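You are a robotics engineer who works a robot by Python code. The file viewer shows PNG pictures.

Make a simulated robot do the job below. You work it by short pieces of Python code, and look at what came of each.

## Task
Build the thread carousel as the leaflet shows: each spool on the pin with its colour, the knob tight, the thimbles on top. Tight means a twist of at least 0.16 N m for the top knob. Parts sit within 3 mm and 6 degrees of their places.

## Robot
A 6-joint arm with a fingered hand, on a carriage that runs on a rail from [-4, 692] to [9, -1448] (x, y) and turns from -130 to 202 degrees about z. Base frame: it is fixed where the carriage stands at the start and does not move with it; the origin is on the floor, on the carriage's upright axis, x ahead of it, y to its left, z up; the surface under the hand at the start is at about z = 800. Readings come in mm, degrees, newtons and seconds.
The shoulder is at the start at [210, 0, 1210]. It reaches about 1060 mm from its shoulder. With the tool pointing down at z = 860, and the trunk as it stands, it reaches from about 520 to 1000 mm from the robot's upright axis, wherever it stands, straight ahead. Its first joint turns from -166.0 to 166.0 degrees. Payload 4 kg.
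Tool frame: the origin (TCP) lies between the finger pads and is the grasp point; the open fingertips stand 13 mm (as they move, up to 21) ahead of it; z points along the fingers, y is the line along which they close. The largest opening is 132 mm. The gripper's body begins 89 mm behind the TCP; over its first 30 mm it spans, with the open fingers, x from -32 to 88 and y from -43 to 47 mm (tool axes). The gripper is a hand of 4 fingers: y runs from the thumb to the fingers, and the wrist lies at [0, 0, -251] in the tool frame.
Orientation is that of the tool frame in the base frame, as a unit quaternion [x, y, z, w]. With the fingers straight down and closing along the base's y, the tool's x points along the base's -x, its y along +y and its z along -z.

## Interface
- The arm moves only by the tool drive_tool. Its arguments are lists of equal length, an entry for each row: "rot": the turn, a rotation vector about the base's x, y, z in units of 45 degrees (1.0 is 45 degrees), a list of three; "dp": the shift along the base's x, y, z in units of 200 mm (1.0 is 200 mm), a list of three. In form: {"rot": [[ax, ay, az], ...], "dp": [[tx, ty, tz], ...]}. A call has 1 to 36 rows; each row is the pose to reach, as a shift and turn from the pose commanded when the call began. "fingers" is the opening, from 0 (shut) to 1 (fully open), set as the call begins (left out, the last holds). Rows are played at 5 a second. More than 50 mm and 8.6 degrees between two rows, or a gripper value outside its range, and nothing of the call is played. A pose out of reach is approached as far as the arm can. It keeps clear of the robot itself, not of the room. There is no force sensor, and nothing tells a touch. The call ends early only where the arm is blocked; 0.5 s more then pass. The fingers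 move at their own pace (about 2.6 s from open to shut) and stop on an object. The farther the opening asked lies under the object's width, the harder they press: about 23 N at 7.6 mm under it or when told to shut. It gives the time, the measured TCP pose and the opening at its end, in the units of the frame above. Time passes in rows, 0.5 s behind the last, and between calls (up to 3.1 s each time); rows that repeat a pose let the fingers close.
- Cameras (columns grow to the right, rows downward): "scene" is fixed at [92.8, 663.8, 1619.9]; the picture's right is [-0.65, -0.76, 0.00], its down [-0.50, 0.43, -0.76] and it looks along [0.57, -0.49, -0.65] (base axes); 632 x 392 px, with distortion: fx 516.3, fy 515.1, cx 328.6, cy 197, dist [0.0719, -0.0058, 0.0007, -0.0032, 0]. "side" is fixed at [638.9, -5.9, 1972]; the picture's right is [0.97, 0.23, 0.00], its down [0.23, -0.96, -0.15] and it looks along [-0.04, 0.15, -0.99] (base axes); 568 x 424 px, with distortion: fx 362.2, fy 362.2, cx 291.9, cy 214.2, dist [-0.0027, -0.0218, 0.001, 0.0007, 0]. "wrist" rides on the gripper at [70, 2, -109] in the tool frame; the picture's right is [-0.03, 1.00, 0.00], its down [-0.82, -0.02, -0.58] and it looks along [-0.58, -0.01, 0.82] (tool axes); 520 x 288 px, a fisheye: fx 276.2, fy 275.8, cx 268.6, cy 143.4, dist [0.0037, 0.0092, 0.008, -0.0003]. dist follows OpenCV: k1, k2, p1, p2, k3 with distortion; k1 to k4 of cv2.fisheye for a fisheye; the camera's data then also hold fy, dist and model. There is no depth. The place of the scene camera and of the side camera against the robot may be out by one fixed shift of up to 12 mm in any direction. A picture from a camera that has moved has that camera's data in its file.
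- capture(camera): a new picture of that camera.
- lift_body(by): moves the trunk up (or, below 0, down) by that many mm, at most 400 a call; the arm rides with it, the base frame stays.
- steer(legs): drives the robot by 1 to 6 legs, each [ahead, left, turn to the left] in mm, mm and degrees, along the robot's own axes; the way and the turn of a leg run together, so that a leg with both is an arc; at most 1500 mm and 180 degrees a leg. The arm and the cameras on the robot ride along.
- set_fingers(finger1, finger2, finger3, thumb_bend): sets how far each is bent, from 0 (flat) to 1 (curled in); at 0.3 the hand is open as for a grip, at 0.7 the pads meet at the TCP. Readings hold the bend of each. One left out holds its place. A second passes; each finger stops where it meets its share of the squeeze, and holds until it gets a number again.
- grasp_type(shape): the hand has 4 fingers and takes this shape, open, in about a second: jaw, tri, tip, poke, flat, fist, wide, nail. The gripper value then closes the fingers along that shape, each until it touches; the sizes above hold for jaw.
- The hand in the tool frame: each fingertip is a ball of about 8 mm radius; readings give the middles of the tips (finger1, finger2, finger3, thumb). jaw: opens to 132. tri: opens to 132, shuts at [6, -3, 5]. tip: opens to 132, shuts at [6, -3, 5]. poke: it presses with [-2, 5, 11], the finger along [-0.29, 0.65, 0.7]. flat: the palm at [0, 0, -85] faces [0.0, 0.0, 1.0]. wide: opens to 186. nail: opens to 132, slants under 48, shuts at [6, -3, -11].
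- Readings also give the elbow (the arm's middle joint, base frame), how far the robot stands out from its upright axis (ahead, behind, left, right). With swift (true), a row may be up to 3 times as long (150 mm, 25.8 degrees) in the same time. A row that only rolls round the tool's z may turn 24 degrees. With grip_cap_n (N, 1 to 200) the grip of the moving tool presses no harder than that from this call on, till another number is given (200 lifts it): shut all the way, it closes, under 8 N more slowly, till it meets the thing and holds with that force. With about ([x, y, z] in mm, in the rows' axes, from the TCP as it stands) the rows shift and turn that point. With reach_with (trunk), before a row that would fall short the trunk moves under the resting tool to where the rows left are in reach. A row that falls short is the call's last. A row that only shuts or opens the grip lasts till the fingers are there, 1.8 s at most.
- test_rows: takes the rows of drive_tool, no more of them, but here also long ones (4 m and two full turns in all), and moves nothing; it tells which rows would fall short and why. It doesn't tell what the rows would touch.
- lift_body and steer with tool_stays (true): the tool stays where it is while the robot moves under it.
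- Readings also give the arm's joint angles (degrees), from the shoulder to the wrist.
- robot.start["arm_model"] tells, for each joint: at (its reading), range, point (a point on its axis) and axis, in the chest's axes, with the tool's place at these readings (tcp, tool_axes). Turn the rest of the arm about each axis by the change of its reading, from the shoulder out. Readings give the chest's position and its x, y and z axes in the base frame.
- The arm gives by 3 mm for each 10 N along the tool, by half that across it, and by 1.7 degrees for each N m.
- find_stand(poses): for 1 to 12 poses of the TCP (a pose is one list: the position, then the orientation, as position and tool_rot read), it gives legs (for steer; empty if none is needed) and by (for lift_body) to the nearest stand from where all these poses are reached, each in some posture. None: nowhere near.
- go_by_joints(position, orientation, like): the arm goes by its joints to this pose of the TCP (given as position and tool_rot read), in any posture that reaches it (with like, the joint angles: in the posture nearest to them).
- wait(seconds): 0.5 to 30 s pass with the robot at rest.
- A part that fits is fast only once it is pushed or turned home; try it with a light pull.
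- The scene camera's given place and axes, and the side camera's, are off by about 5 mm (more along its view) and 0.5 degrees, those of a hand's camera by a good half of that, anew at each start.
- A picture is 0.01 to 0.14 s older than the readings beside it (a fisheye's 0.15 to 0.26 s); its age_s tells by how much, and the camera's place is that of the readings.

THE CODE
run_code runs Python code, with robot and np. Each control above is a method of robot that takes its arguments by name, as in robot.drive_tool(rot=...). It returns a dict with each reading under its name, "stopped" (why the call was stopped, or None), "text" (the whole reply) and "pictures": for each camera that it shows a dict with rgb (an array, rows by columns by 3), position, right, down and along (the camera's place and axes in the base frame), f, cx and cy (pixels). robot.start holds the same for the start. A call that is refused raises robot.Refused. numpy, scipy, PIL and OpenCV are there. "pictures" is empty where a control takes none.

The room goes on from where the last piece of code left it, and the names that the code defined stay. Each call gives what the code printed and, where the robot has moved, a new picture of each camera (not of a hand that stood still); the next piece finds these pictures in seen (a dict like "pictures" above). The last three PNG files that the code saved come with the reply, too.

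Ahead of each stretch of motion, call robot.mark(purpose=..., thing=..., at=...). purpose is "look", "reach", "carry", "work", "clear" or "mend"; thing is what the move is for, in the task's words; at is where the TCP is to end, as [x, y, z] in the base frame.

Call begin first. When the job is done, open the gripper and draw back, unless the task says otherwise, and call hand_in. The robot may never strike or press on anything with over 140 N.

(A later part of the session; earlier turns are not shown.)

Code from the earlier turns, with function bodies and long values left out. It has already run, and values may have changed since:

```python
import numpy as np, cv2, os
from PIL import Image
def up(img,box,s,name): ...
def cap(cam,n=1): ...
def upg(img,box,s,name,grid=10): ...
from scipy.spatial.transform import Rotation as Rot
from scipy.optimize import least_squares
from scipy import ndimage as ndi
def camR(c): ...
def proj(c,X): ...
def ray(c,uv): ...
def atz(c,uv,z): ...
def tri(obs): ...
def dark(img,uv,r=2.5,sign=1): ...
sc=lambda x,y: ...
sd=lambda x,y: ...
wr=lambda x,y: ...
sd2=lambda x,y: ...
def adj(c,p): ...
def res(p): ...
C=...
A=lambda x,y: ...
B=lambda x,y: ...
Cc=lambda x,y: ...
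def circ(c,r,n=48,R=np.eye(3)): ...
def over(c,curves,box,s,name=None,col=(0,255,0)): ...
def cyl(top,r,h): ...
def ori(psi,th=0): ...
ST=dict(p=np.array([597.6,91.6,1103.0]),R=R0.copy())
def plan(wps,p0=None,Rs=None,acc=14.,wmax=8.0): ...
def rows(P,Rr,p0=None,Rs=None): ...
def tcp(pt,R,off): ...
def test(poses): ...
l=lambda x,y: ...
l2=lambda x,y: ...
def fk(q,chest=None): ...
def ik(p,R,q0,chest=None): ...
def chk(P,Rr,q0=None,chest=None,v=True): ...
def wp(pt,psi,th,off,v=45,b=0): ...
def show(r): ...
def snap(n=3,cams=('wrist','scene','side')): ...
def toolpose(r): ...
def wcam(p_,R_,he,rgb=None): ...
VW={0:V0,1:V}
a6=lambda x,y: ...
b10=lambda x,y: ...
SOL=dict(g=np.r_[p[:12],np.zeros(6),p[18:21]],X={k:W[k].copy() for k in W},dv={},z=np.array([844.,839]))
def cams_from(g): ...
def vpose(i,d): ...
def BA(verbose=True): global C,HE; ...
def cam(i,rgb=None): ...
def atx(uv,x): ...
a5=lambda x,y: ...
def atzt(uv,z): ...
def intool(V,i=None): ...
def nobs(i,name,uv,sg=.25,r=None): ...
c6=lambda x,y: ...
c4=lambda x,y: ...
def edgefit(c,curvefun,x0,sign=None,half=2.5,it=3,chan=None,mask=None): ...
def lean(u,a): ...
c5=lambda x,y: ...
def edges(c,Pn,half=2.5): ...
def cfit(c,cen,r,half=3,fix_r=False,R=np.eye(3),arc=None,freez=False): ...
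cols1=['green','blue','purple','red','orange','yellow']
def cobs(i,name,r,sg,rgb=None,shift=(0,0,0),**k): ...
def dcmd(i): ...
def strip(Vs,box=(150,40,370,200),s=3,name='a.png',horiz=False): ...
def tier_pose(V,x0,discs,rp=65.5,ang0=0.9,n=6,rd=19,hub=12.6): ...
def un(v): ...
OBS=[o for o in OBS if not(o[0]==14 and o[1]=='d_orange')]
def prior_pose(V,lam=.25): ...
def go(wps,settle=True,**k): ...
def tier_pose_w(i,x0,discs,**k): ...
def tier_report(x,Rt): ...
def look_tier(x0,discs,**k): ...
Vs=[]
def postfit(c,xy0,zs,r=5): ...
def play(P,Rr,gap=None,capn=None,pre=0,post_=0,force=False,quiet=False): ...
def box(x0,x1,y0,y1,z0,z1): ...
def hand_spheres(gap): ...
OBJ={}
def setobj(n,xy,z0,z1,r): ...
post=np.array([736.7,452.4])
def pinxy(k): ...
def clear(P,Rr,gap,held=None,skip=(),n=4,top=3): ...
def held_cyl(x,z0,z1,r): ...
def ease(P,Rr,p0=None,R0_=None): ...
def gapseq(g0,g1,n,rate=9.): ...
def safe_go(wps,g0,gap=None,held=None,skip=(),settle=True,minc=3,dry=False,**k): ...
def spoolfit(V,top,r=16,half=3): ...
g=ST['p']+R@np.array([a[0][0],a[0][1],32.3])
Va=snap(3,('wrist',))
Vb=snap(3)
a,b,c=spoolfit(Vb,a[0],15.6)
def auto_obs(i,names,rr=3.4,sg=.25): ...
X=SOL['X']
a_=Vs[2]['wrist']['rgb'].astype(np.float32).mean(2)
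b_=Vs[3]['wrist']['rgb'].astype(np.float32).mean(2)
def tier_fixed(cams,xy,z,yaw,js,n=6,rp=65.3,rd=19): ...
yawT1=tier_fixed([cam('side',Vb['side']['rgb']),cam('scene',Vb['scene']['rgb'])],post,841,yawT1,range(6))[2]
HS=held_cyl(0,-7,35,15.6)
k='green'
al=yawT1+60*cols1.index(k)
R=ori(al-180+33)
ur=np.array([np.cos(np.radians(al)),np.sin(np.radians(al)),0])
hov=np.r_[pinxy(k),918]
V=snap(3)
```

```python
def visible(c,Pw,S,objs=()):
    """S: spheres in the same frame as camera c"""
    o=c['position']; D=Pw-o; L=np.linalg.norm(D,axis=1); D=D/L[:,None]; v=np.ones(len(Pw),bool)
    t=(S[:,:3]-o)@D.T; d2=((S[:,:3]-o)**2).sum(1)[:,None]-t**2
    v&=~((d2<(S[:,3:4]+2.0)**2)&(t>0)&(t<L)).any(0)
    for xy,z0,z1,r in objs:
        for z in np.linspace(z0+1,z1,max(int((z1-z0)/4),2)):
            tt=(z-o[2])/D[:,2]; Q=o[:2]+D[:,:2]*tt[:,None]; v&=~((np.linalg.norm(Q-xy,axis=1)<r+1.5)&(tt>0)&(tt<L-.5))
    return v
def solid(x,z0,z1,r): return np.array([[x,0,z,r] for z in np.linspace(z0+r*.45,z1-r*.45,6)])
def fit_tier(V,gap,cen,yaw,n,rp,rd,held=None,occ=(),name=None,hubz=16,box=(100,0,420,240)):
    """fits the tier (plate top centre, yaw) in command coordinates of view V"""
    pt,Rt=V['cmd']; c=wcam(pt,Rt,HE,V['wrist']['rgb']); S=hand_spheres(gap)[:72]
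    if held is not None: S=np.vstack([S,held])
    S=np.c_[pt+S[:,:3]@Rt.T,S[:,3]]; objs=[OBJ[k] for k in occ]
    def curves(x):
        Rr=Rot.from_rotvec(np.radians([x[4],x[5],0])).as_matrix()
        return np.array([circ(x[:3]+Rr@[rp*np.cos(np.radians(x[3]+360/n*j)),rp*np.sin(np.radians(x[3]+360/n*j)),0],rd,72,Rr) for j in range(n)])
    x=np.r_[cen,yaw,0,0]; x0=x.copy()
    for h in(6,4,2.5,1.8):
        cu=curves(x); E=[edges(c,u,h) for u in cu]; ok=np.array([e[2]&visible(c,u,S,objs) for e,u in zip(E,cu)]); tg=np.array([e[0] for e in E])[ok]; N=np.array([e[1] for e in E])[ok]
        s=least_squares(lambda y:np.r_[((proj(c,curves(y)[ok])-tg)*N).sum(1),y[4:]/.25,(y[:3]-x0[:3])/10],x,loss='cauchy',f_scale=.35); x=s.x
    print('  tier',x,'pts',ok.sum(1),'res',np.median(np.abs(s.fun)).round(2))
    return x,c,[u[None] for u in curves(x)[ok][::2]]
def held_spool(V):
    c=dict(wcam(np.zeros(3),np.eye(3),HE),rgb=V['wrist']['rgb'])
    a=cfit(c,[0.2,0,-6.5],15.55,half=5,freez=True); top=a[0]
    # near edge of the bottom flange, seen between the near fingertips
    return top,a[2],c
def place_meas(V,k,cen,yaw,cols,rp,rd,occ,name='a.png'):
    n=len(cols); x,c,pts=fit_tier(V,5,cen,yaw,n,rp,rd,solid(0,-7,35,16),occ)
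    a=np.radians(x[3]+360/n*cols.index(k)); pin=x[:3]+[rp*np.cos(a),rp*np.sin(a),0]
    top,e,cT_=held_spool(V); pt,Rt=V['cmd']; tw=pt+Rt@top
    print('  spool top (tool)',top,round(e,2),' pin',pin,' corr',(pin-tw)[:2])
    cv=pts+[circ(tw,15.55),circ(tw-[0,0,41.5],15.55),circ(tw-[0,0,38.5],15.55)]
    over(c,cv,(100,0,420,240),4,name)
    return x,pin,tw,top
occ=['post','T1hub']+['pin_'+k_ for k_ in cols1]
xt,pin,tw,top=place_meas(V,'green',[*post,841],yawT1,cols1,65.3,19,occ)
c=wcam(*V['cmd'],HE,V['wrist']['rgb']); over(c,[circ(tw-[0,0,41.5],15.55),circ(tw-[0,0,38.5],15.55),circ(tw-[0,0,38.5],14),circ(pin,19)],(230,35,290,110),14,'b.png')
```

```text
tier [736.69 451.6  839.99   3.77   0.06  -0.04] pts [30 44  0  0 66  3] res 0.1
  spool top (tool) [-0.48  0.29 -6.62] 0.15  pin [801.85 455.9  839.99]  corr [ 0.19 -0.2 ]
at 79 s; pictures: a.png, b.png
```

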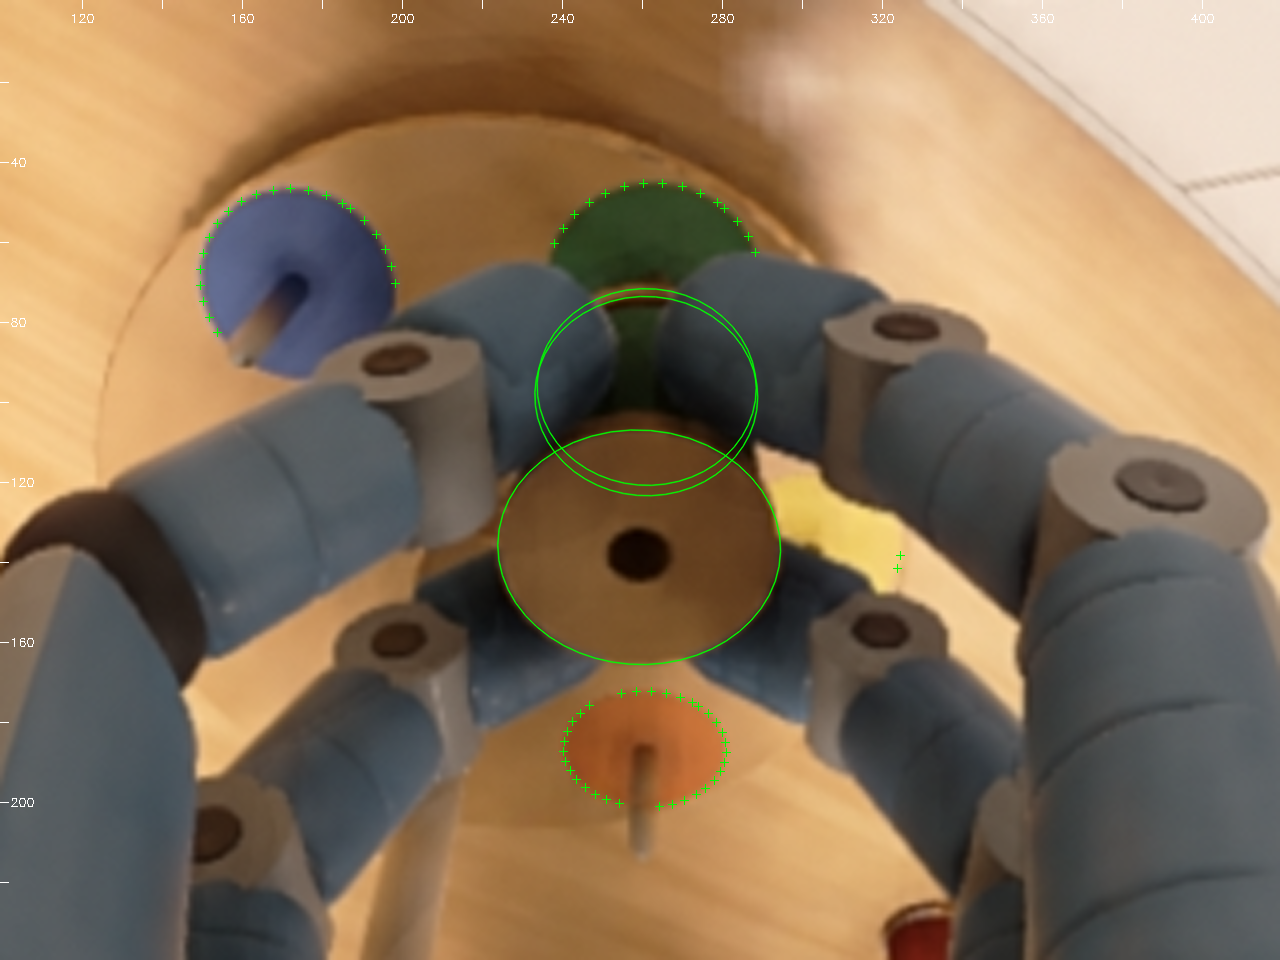

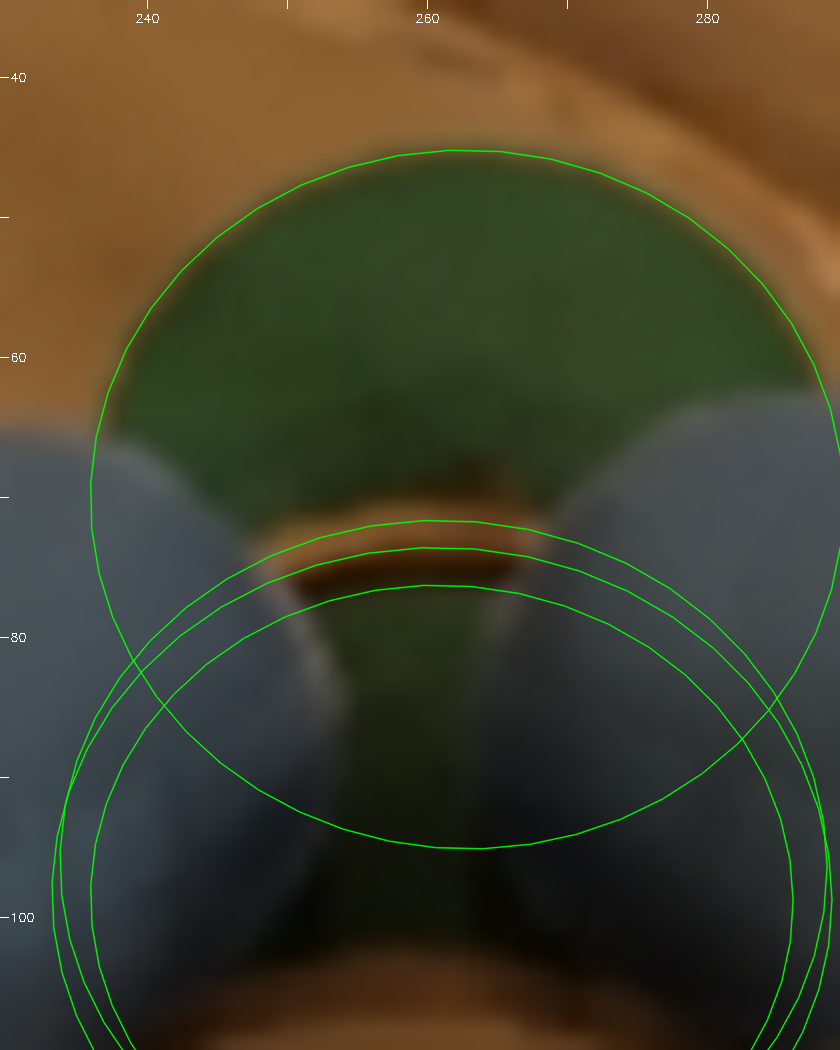

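```python
def bottom_dx(V,top):
    c=dict(wcam(np.zeros(3),np.eye(3),HE),rgb=V['wrist']['rgb'])
    t=np.radians(np.linspace(-12,12,13)); Pn=top+np.c_[15.55*np.cos(t),15.55*np.sin(t),41.5+0*t]
    uv=proj(c,Pn); g=c['rgb'].astype(float); ss=np.arange(-6,6.01,.25)
    pr=np.array([ndi.map_coordinates(g[...,k],[uv[:,1][:,None]+ss,uv[:,0][:,None]+0*ss],order=1).mean(0) for k in range(3)]).T
    return ss,pr
def insert(corr,zend):
    xy=ST['p'][:2]+corr; R=ST['R']; z0=ST['p'][2]
    go([(np.r_[xy,z0-5],R,5,2),(np.r_[xy,z0-16],R,6,0),(np.r_[xy,zend],R,11,0)],settle=False)
corr=(pin-tw)[:2]-(ST['R']@[.75,0,0])[:2]
insert(corr,875.6)
V=snap(2,('wrist',)); print(held_spool(V)[:2]); Va=V
robot.mark(purpose='clear',thing='green spool',at=[*ST['p'][:2].round().tolist(),920])
play([ST['p']],[ST['R']],gap=30,capn=200)
V=snap(2); print(held_spool(V)[:2])
strip([Va,V],box=(160,30,360,200),s=4,horiz=True)
```

```text
n 6 ok min [-38.  68.  53.   0.  55.  91.] max [-38.  71.  55.   0.  58.  91.] step [0. 1. 0. 0. 1. 0.] end [-38.  71.  53.   0.  55.  91.]
t 80.6 stop None pos [800.0, 456.9, 875.8] cmd [801.5 456.  875.6] rot [0.95, 0.314, -0.001, 0.0] gap 7.2 q [-37.7, 71.2, 0.0, 53.5, 0.0, 55.3, 91.1] chest [210.9, -0.6, 1211.2]
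  tips [[18.2, 10.0, 5.1], [-18.2, 10.7, 4.6], [-17.8, -10.7, 5.4], [18.5, -9.8, 4.2]] bend [0.69, 0.69, 0.68, 0.68]
(array([-0.52,  0.42, -6.6 ]), np.float64(0.12847444251521528))
n 1 ok min [-38.  71.  53.   0.  55.  91.] max [-38.  71.  53.   0.  55.  91.] step [0. 0. 0. 0. 0. 0.] end [-38.  71.  53.   0.  55.  91.]
t 82.0 stop None pos [799.6, 456.7, 875.3] cmd [801.5 456.  875.6] rot [0.95, 0.314, -0.001, 0.0] gap 29.6 q [-37.7, 71.2, 0.0, 53.6, 0.0, 55.2, 91.1] chest [210.9, -0.6, 1211.2]
  tips [[17.8, 23.3, 4.9], [-17.8, 22.5, 4.9], [-18.0, -22.7, 5.6], [19.2, -21.3, 5.2]] bend [0.61, 0.61, 0.61, 0.62]
(array([-0.03,  0.33, -7.86]), np.float64(0.1500497866873004))
at 82 s; pictures: scene, wrist, side, a.png
```

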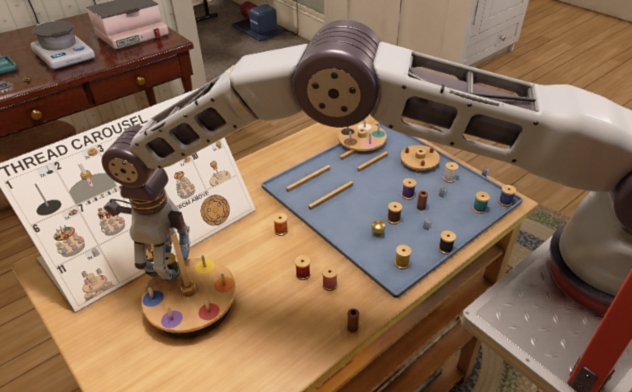

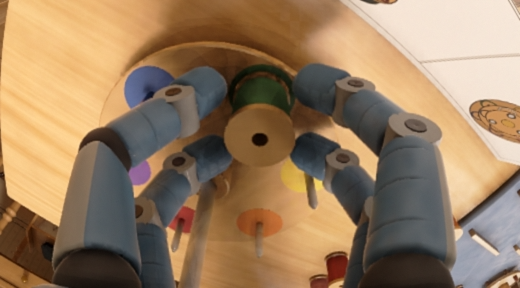

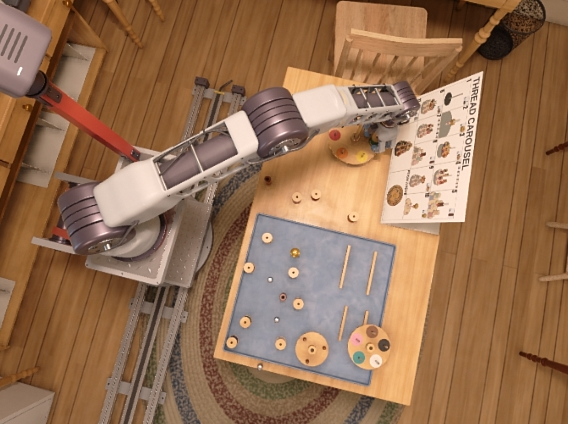

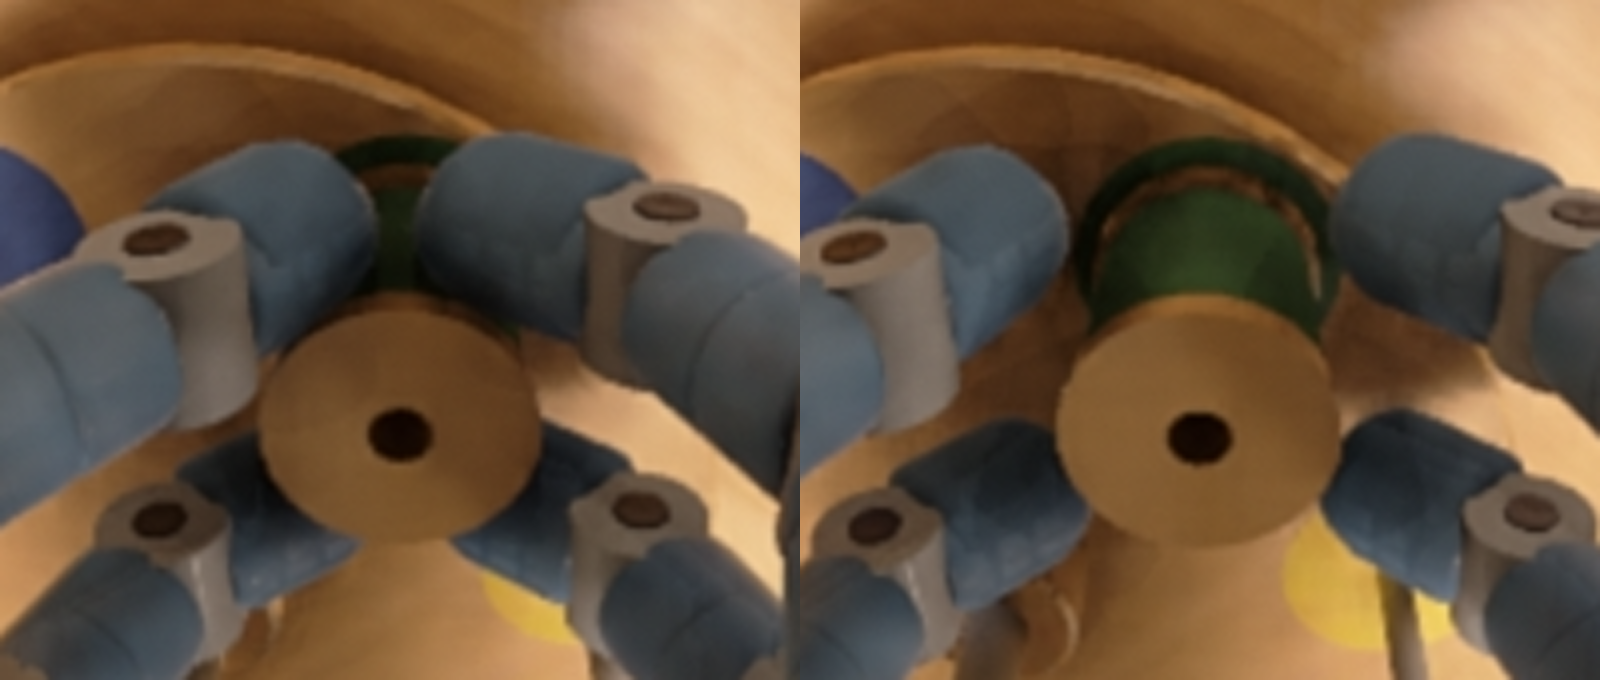

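```python
def placed(k,xy,ztop): setobj(k,xy,ztop-42,ztop,15.6); OBJ.pop('pin_'+k,None)
placed('green',pin[:2],883.3)
def pick_spool(k,psi,vias,g0=30,gap=32,minc=3):
    R=ori(psi); g=X[k]-[0,0,5.6]
    robot.mark(purpose='reach',thing=k+' spool',at=g.round().tolist())
    safe_go(vias+[(g+[0,0,55],R,45,35),(g,R,20,0)],g0,gap=gap,skip=(k,),settle=False,minc=minc)
    play([g],[R],gap=0,capn=4,quiet=True)
    V=snap(1,('wrist',)); top,e,_=held_spool(V); print('  held',top,e)
    if e>.3 or np.abs(top[:2]).max()>2.5 or not(2<ST['r']['finger_gap']<16): raise RuntimeError('check grip')
    return g,R
def to_hover(k,pxy,al,dpsi,vias,zh,zseat,minc=3,out=6):
    R=ori(al+dpsi); ur=np.r_[pxy-post,0]; ur/=np.linalg.norm(ur); hov=np.r_[pxy,zh]
    robot.mark(purpose='carry',thing=k+' spool',at=[*pxy.round().tolist(),zseat])
    vias=[(v[0],R if v[1] is None else v[1],*v[2:]) for v in vias]
    safe_go(vias+[(hov+ur*out+[0,0,24],R,30,16),(hov,R,14,0)],5,held=HS,skip=(k,),minc=minc)
    V=snap(3); VW[max(VW)+1]=V; return V
A3=lambda *a:np.array(a,float)
R=ST['R'].copy(); p0=ST['p'].copy()
k='blue'
g,R=pick_spool(k,-100,[(p0+[3,0,55],R,35,35),(A3(800,320,945),ori(-135),45,80)])
al=yawT1+60*cols1.index(k)
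V=to_hover(k,pinxy(k),al-180,33,[(g+[10,10,75],R,40,40),(A3(640,430,945),None,45,60),(A3(685,545,945),None,35,40)],918,877)
occ=['post','T1hub','green']+[n for n in OBJ if n.startswith('pin_')]
xt,pin,tw,top=place_meas(V,k,[*post,841],yawT1,cols1,65.3,19,occ)
```

```text
clear [(3.7, 'green', 0.0), (6.1, 'post', 3.2), (19.4, 'T1hub', 0.0)]
n 24 ok min [-38.  37.  54.   0.   3. -30.] max [ 40.  71. 134.   0.  57.  91.] step [6. 4. 8. 0. 4. 9.] end [ 40.  48. 130.   0.   3. -30.]
t 87.3 stop None pos [510.5, -256.6, 841.7] cmd [ 513.1 -257.7  841.6] rot [0.767, 0.642, -0.001, 0.0] gap 32.5 q [40.5, 47.5, 0.0, 130.1, -0.3, 2.3, -30.2] chest [211.0, -0.6, 1211.2]
  tips [[18.2, 24.3, 4.7], [-18.0, 23.9, 5.4], [-18.2, -24.8, 4.5], [18.7, -23.4, 4.8]] bend [0.6, 0.6, 0.6, 0.6]
t 88.9 stop None pos [510.3, -256.5, 841.8] cmd [ 513.1 -257.7  841.6] rot [0.767, 0.642, -0.001, 0.0] gap 5.8 q [40.5, 47.5, 0.0, 130.2, -0.3, 2.3, -30.2] chest [211.0, -0.6, 1211.2]
  tips [[17.9, 9.3, 4.4], [-18.1, 11.1, 4.9], [-18.4, -10.7, 4.5], [18.9, -8.2, 3.9]] bend [0.69, 0.68, 0.69, 0.69]
  held [ 0.04  0.72 -5.62] 0.1310250038149381
clear [(13.6, 'pin_blue', 28.0), (19.1, 'post', 20.2), (23.3, 'teal', 1.2)]
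n 28 ok min [-48.  33.  51.   0.   4. -30.] max [ 40.  69. 140.   0.  62.  41.] step [7. 5. 9. 0. 5. 6.] end [-43.  69.  51.   0.  60.  36.]
t 94.9 stop None pos [766.3, 509.1, 918.0] cmd [765.6 510.9 918. ] rot [0.666, 0.746, 0.001, 0.001] gap 4.1 q [-42.6, 68.8, 0.0, 51.8, 0.0, 59.4, 36.1] chest [210.9, -0.6, 1211.2]
  tips [[18.0, 8.1, 4.4], [-17.9, 10.5, 4.8], [-18.4, -10.7, 4.5], [19.0, -7.2, 3.3]] bend [0.7, 0.69, 0.68, 0.7]
  tier [735.82 452.57 840.52   3.61  -0.01  -0.03] pts [ 2 29 45  0  0 60] res 0.11
  spool top (tool) [-1.3  -0.73 -5.21] 0.2  pin [764.85 511.07 840.52]  corr [-0.21  1.5 ]
at 95 s; pictures: scene, wrist, side, a.png
```

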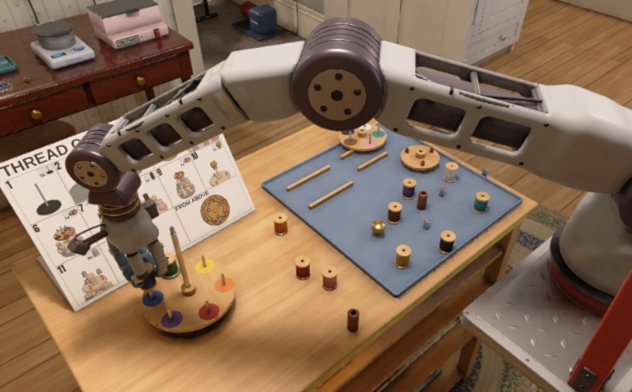

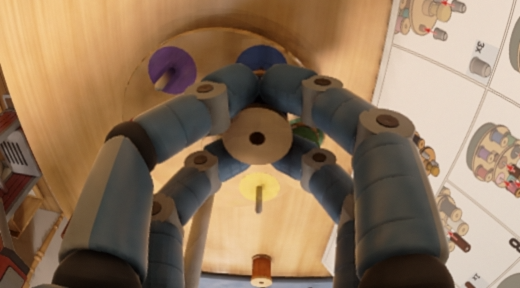

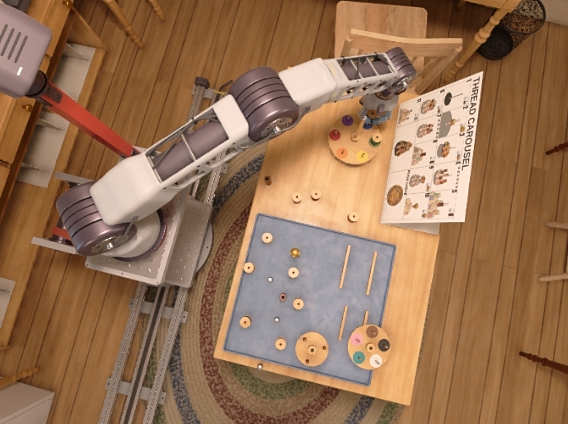

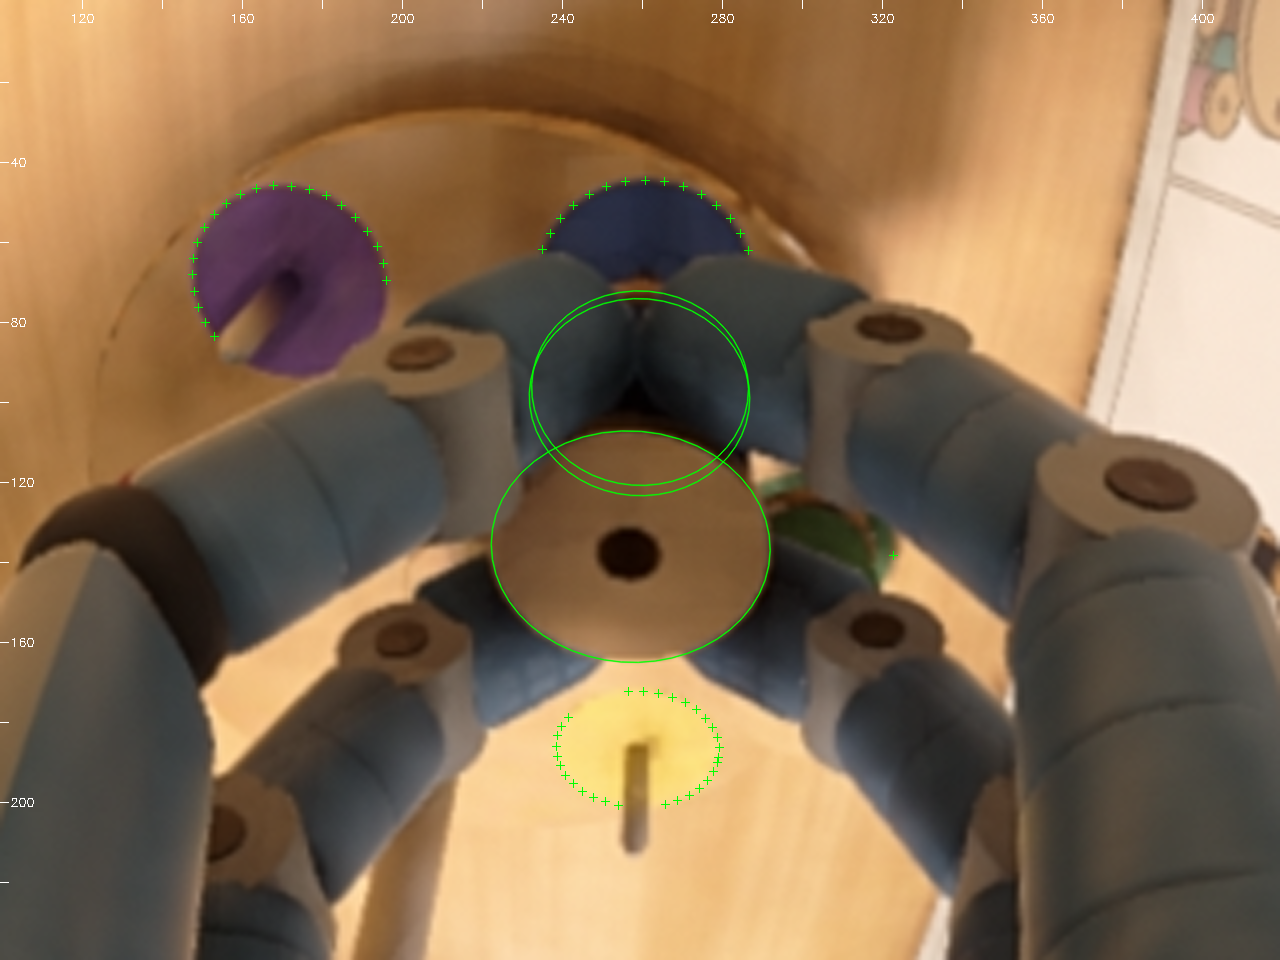

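```python
V['wrist']=cap('wrist',6); V['scene']=dict(C['scene'],rgb=cap('scene',3)['rgb'])
pt,Rt=V['cmd']; c=wcam(pt,Rt,HE,V['wrist']['rgb'])
def gam(c,gm=.6): return dict(c,rgb=(255*(c['rgb']/255.)**gm).astype(np.uint8))
ims=[];ims2=[]
for dy in(0,1.5,3):
    b=tw+Rt@[1.7,dy,41.5]; cv=[circ(b,15.55),circ(tw,15.55)]
    ims.append(over(gam(c),cv,(240,58,280,86),13)); ims2.append(over(gam(V['scene']),cv,(125,255,165,300),13))
Image.fromarray(np.vstack([np.hstack(ims),np.hstack(ims2)])).save('a.png')
over(gam(V['side'],.8),[circ(tw,15.55),circ(tw+Rt@[1.7,0,41.5],15.55)],(345,95,390,140),18,'b.png')
over(gam(c),[],(215,50,305,175),9,'c.png')
```

```text
at 95 s; pictures: a.png, b.png, c.png
```

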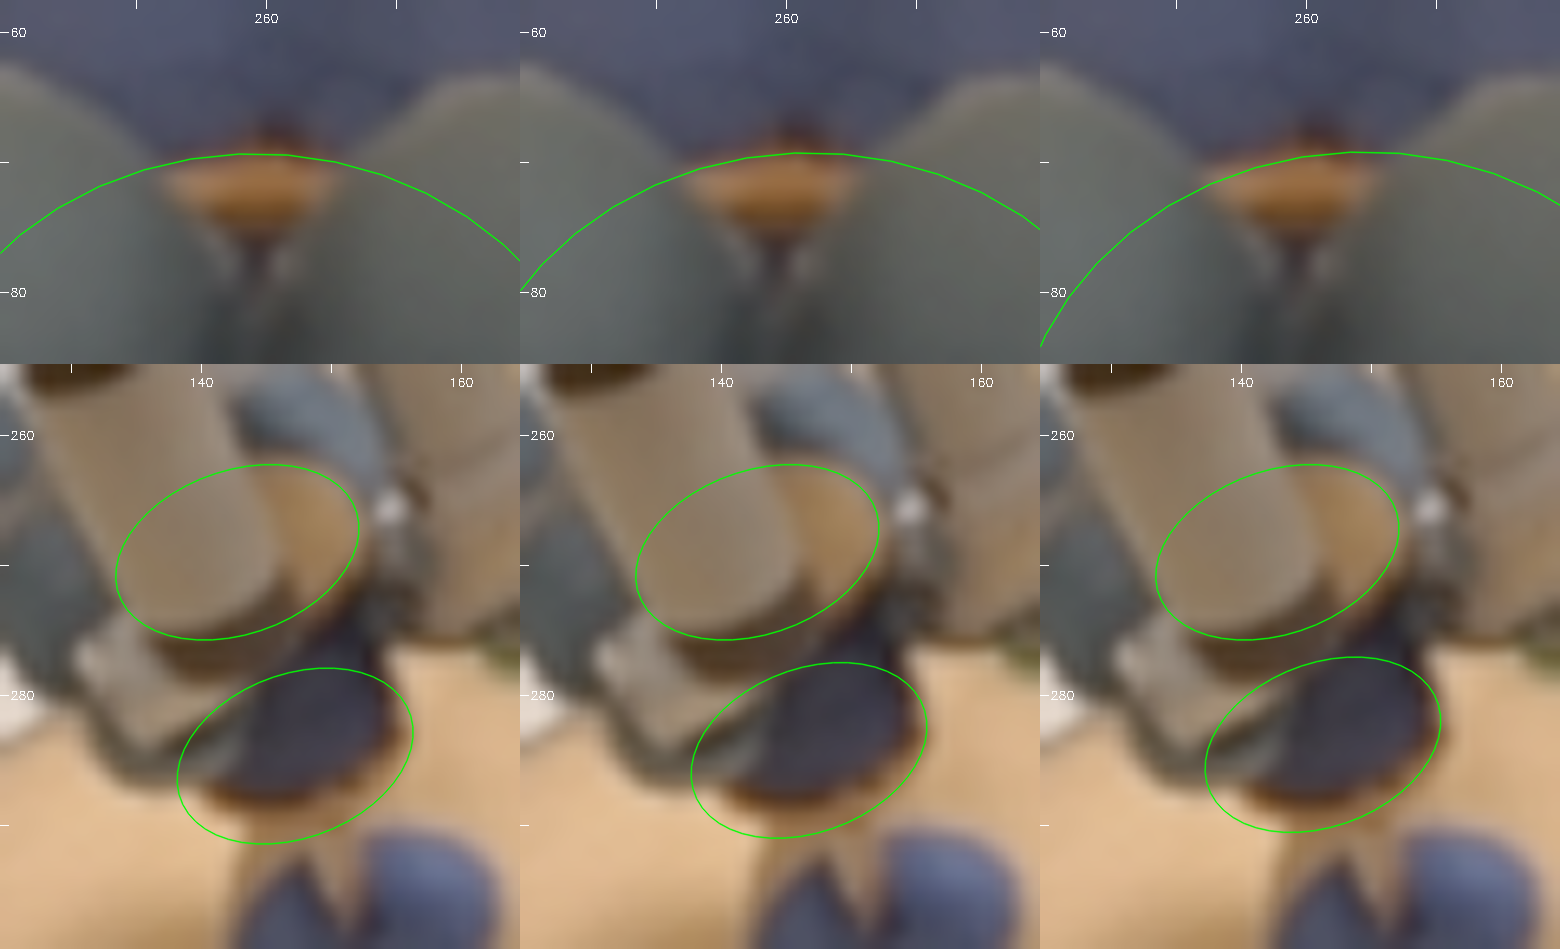

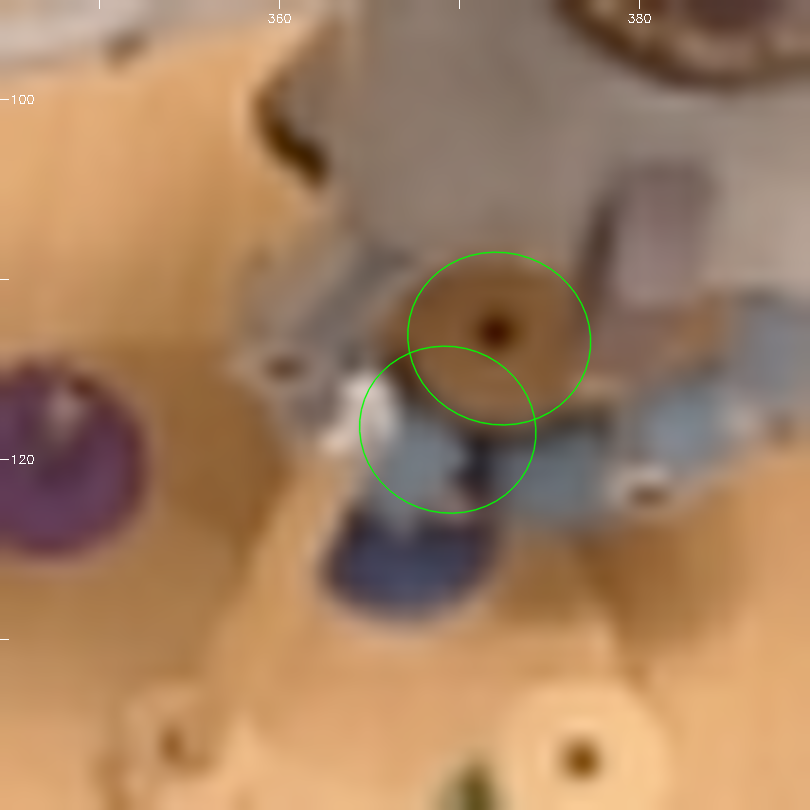

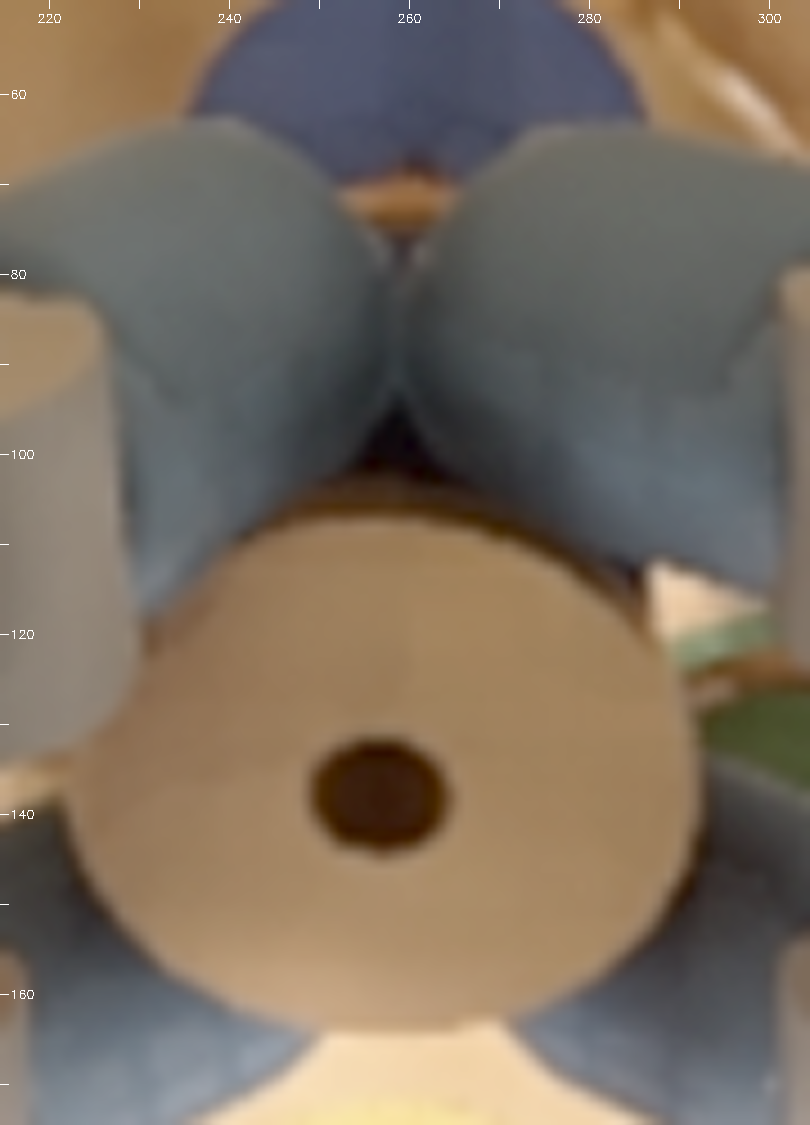

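```python
def seat(k,pin,tw,top,dxy,zplate,gap=30):
    corr=(pin-tw)[:2]-(ST['R']@[dxy[0],dxy[1],0])[:2]
    insert(corr,zplate+42.2+top[2])
    V=snap(1,('wrist',)); t2,e,_=held_spool(V); print('  seated top',t2,e)
    if t2[2]<top[2]-3.5 or e>.35: strip([V],box=(130,20,390,200),s=4); raise RuntimeError('spool pushed up')
    robot.mark(purpose='clear',thing=k+' spool',at=[*ST['p'][:2].round().tolist(),round(ST['p'][2]+50)])
    play([ST['p']],[ST['R']],gap=gap,capn=200,quiet=True)
    V2=snap(2,('wrist',)); t3,e,_=held_spool(V2); print('  released top',ST['p']+ST['R']@t3,e)
    strip([V,V2],box=(170,40,350,180),s=3,horiz=True,name='r.png')
    if abs(ST['p'][2]-t3[2]-zplate-42)>3: raise RuntimeError('not seated')
    placed(k,pin[:2],zplate+42)
seat('blue',pin,tw,top,(1.4,.8),841.2)
R=ST['R'].copy(); p0=ST['p'].copy()
k='purple'
g,R=pick_spool(k,-20,[(p0+[0,4,58],R,35,30),(A3(700,560,945),R,40,45),(A3(625,460,945),ori(-62),45,60)])
al=yawT1+60*cols1.index(k)
V=to_hover(k,pinxy(k),al-180,33,[(g+[0,8,75],R,40,40),(A3(630,440,945),None,45,60)],918,877)
occ=['post','T1hub','green','blue']+[n for n in OBJ if n.startswith('pin_')]
xt,pin,tw,top=place_meas(V,k,[*post,841],xt[3],cols1,65.3,19,occ)
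def zoom(V,tw,name='b.png'):
    pt,Rt=V['cmd']; c=wcam(pt,Rt,HE,V['wrist']['rgb']); cv=[circ(tw+Rt@[0,0,41.5],15.55),circ(tw,15.55)]
    a=over(gam(c),cv,(240,58,280,86),16); L=[a]
    for n in('scene','side'):
        u=proj(V[n],tw-[0,0,20])[0].round().astype(int); L.append(over(gam(V[n],.7),cv,(u[0]-20,u[1]-22,u[0]+20,u[1]+23),10)[:448])
    Image.fromarray(np.hstack(L)).save(name)
zoom(V,tw)
```

```text
n 6 ok min [-43.  69.  50.   0.  57.  36.] max [-43.  72.  52.   0.  59.  36.] step [0. 1. 0. 0. 1. 0.] end [-43.  72.  50.   0.  57.  36.]
t 96.6 stop None pos [765.1, 509.6, 878.1] cmd [764.8 511.  878.2] rot [0.666, 0.746, 0.001, 0.001] gap 4.1 q [-42.6, 72.4, 0.0, 50.5, -0.1, 57.1, 36.1] chest [210.9, -0.6, 1211.2]
  tips [[18.0, 8.1, 4.4], [-17.9, 10.5, 4.8], [-18.4, -10.7, 4.5], [19.0, -7.2, 3.3]] bend [0.7, 0.69, 0.68, 0.7]
  seated top [-1.39 -0.72 -5.08] 0.2007380405360748
t 97.6 stop None pos [765.1, 509.6, 877.9] cmd [764.8 511.  878.2] rot [0.666, 0.746, 0.001, 0.001] gap 30.6 q [-42.6, 72.4, 0.0, 50.5, -0.1, 57.1, 36.1] chest [210.9, -0.6, 1211.2]
  tips [[18.0, 23.5, 5.0], [-18.6, 22.4, 4.6], [-18.4, -22.9, 5.6], [17.7, -23.3, 5.4]] bend [0.61, 0.61, 0.61, 0.61]
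  released top [763.64 510.63 882.62] 0.10555515644439298
clear [(3.8, 'blue', 1.0), (15.4, 'spB', 21.8), (15.9, 'green', 0.0)]
n 23 ok min [-49.  40.  51.   0.  14. -82.] max [ 12.  72. 122.   0.  60.  40.] step [ 6.  6. 12.  0.  7.  9.] end [ 12.  51. 116.   0.  14. -82.]
t 102.7 stop None pos [680.1, -101.4, 842.3] cmd [ 680.  -101.7  841.6] rot [0.173, 0.985, -0.002, -0.001] gap 32.0 q [12.2, 50.5, 0.0, 115.7, -0.6, 13.9, -81.6] chest [210.8, -0.6, 1211.3]
  tips [[17.7, 23.9, 5.2], [-17.7, 24.4, 5.6], [-18.1, -24.0, 4.8], [17.5, -24.0, 5.4]] bend [0.6, 0.6, 0.61, 0.6]
t 104.2 stop None pos [680.0, -101.3, 841.8] cmd [ 680.  -101.7  841.6] rot [0.173, 0.985, -0.002, -0.001] gap 5.0 q [12.1, 50.6, 0.0, 115.7, -0.7, 13.8, -81.5] chest [210.9, -0.6, 1211.2]
  tips [[17.9, 6.5, 3.7], [-18.3, 10.6, 5.0], [-17.7, -11.9, 5.3], [19.1, -9.1, 5.0]] bend [0.71, 0.68, 0.67, 0.69]
  held [-2.07 -0.76 -4.94] 0.18826774668894172
clear [(11.8, 'spB', 1.2), (13.6, 'pin_purple', 22.0), (20.2, 'post', 22.0)]
n 22 ok min [-46.  38.  69.   0.  14. -82.] max [ 12.  61. 122.   0.  51. -20.] step [5. 4. 7. 1. 4. 6.] end [-46.  61.  69.   0.  50. -21.]
t 109.0 stop None pos [700.8, 505.2, 917.6] cmd [700.5 506.7 918. ] rot [0.199, 0.98, -0.002, 0.001] gap 6.2 q [-46.0, 61.2, 0.0, 68.7, -0.3, 50.2, -20.8] chest [211.0, -0.6, 1211.2]
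  tips [[17.9, 6.6, 5.0], [-18.3, 10.6, 5.0], [-17.7, -11.9, 5.3], [18.8, -8.8, 3.4]] bend [0.71, 0.69, 0.67, 0.68]
  tier [736.23 452.37 841.81   4.06   0.03  -1.31] pts [44  2 30 44  0  0] res 0.15
  spool top (tool) [-1.54 -0.42 -6.01] 0.17  pin [699.66 506.47 841.81]  corr [-2.06  0.73]
at 109 s; pictures: scene, wrist, side, r.png, a.png, b.png
```

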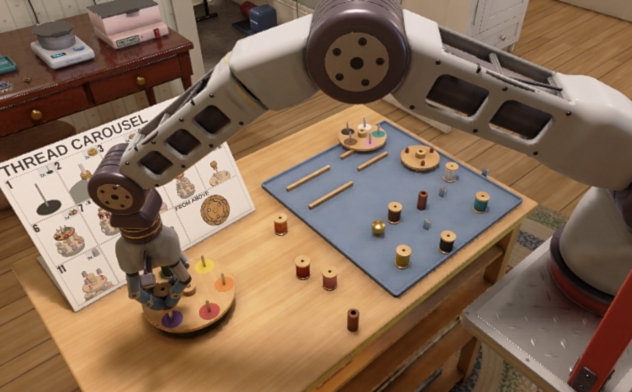

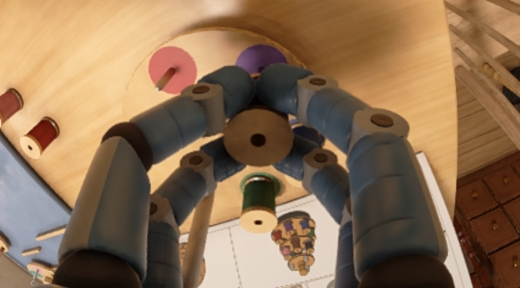

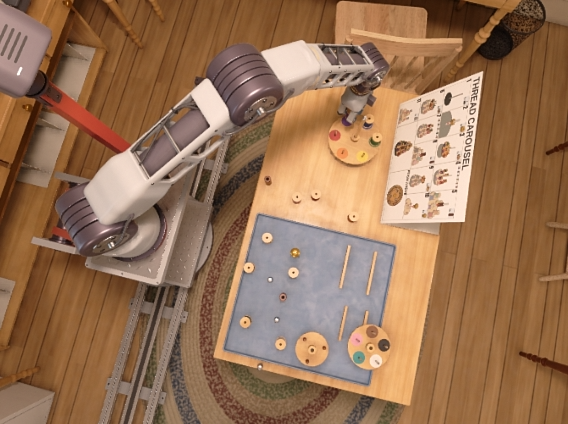

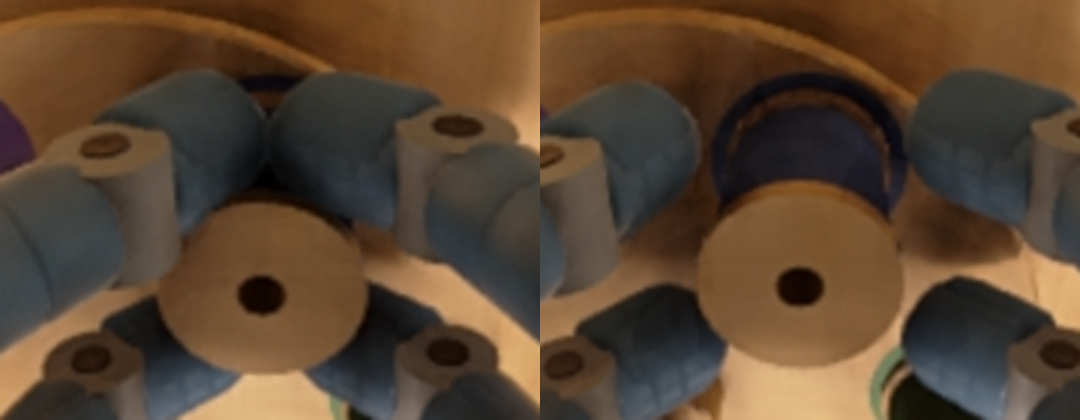

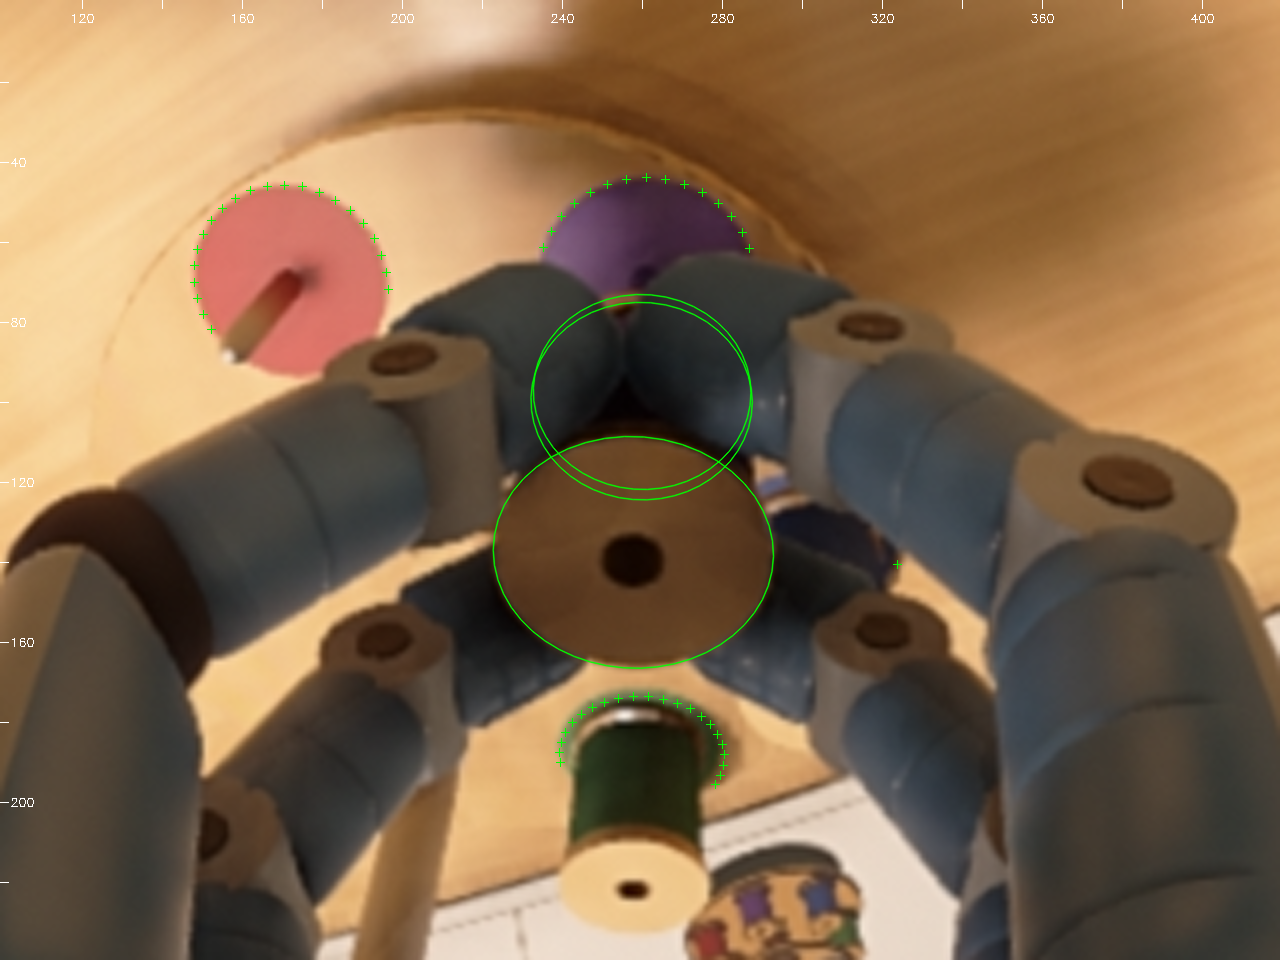

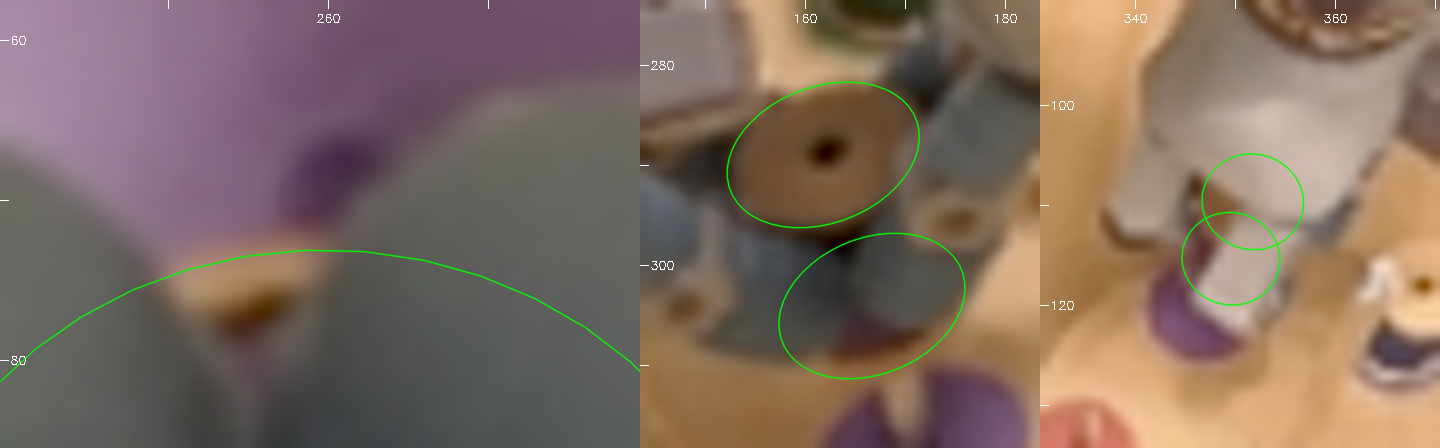

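```python
seat('purple',pin,tw,top,(.5,.3),841.0)
R=ST['R'].copy(); p0=ST['p'].copy()
k='red'
g,R=pick_spool(k,20,[(p0+[-3,3,58],R,35,30),(A3(635,470,945),ori(-12),45,50)])
al=yawT1+60*cols1.index(k)
V=to_hover(k,pinxy(k),al-180,33,[(g+[0,8,85],R,40,45)],918,877)
occ=['post','T1hub','green','blue','purple']+[n for n in OBJ if n.startswith('pin_')]
xt,pin,tw,top=place_meas(V,k,[*post,841],xt[3],cols1,65.3,19,occ)
zoom(V,tw)
```

```text
n 6 ok min [-46.  61.  68.   0.  47. -21.] max [-46.  65.  69.   0.  50. -21.] step [0. 1. 0. 0. 1. 0.] end [-46.  65.  68.   0.  47. -21.]
t 110.5 stop None pos [697.9, 506.0, 876.4] cmd [698.7 507.  877.2] rot [0.199, 0.98, -0.002, 0.001] gap 6.2 q [-46.2, 64.8, 0.0, 68.0, -0.3, 47.3, -20.6] chest [210.9, -0.6, 1211.2]
  tips [[17.9, 6.6, 5.0], [-18.3, 10.6, 5.0], [-17.7, -11.9, 5.3], [18.8, -8.8, 3.4]] bend [0.71, 0.69, 0.67, 0.68]
  seated top [-1.69 -0.47 -5.79] 0.15940312049691285
t 111.9 stop None pos [697.9, 506.1, 876.6] cmd [698.7 507.  877.2] rot [0.199, 0.98, -0.002, 0.001] gap 32.2 q [-46.2, 64.8, 0.0, 68.1, -0.3, 47.2, -20.6] chest [210.9, -0.6, 1211.2]
  tips [[18.1, 24.5, 4.5], [-17.3, 23.9, 6.1], [-17.9, -24.4, 4.9], [18.3, -21.7, 4.7]] bend [0.61, 0.61, 0.6, 0.61]
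  released top [697.04 507.61 887.05] 0.33494221058748136
Traceback (most recent call last):
  File "code55", line 2, in <module>
    seat('purple',pin,tw,top,(.5,.3),841.0)
    ~~~~^^^^^^^^^^^^^^^^^^^^^^^^^^^^^^^^^^^
  File "code54", line 11, in seat
    if abs(ST['p'][2]-t3[2]-zplate-42)>3: raise RuntimeError('not seated')
                                          ^^^^^^^^^^^^^^^^^^^^^^^^^^^^^^^^
RuntimeError: not seated
at 112 s; pictures: scene, wrist, side, r.png
```

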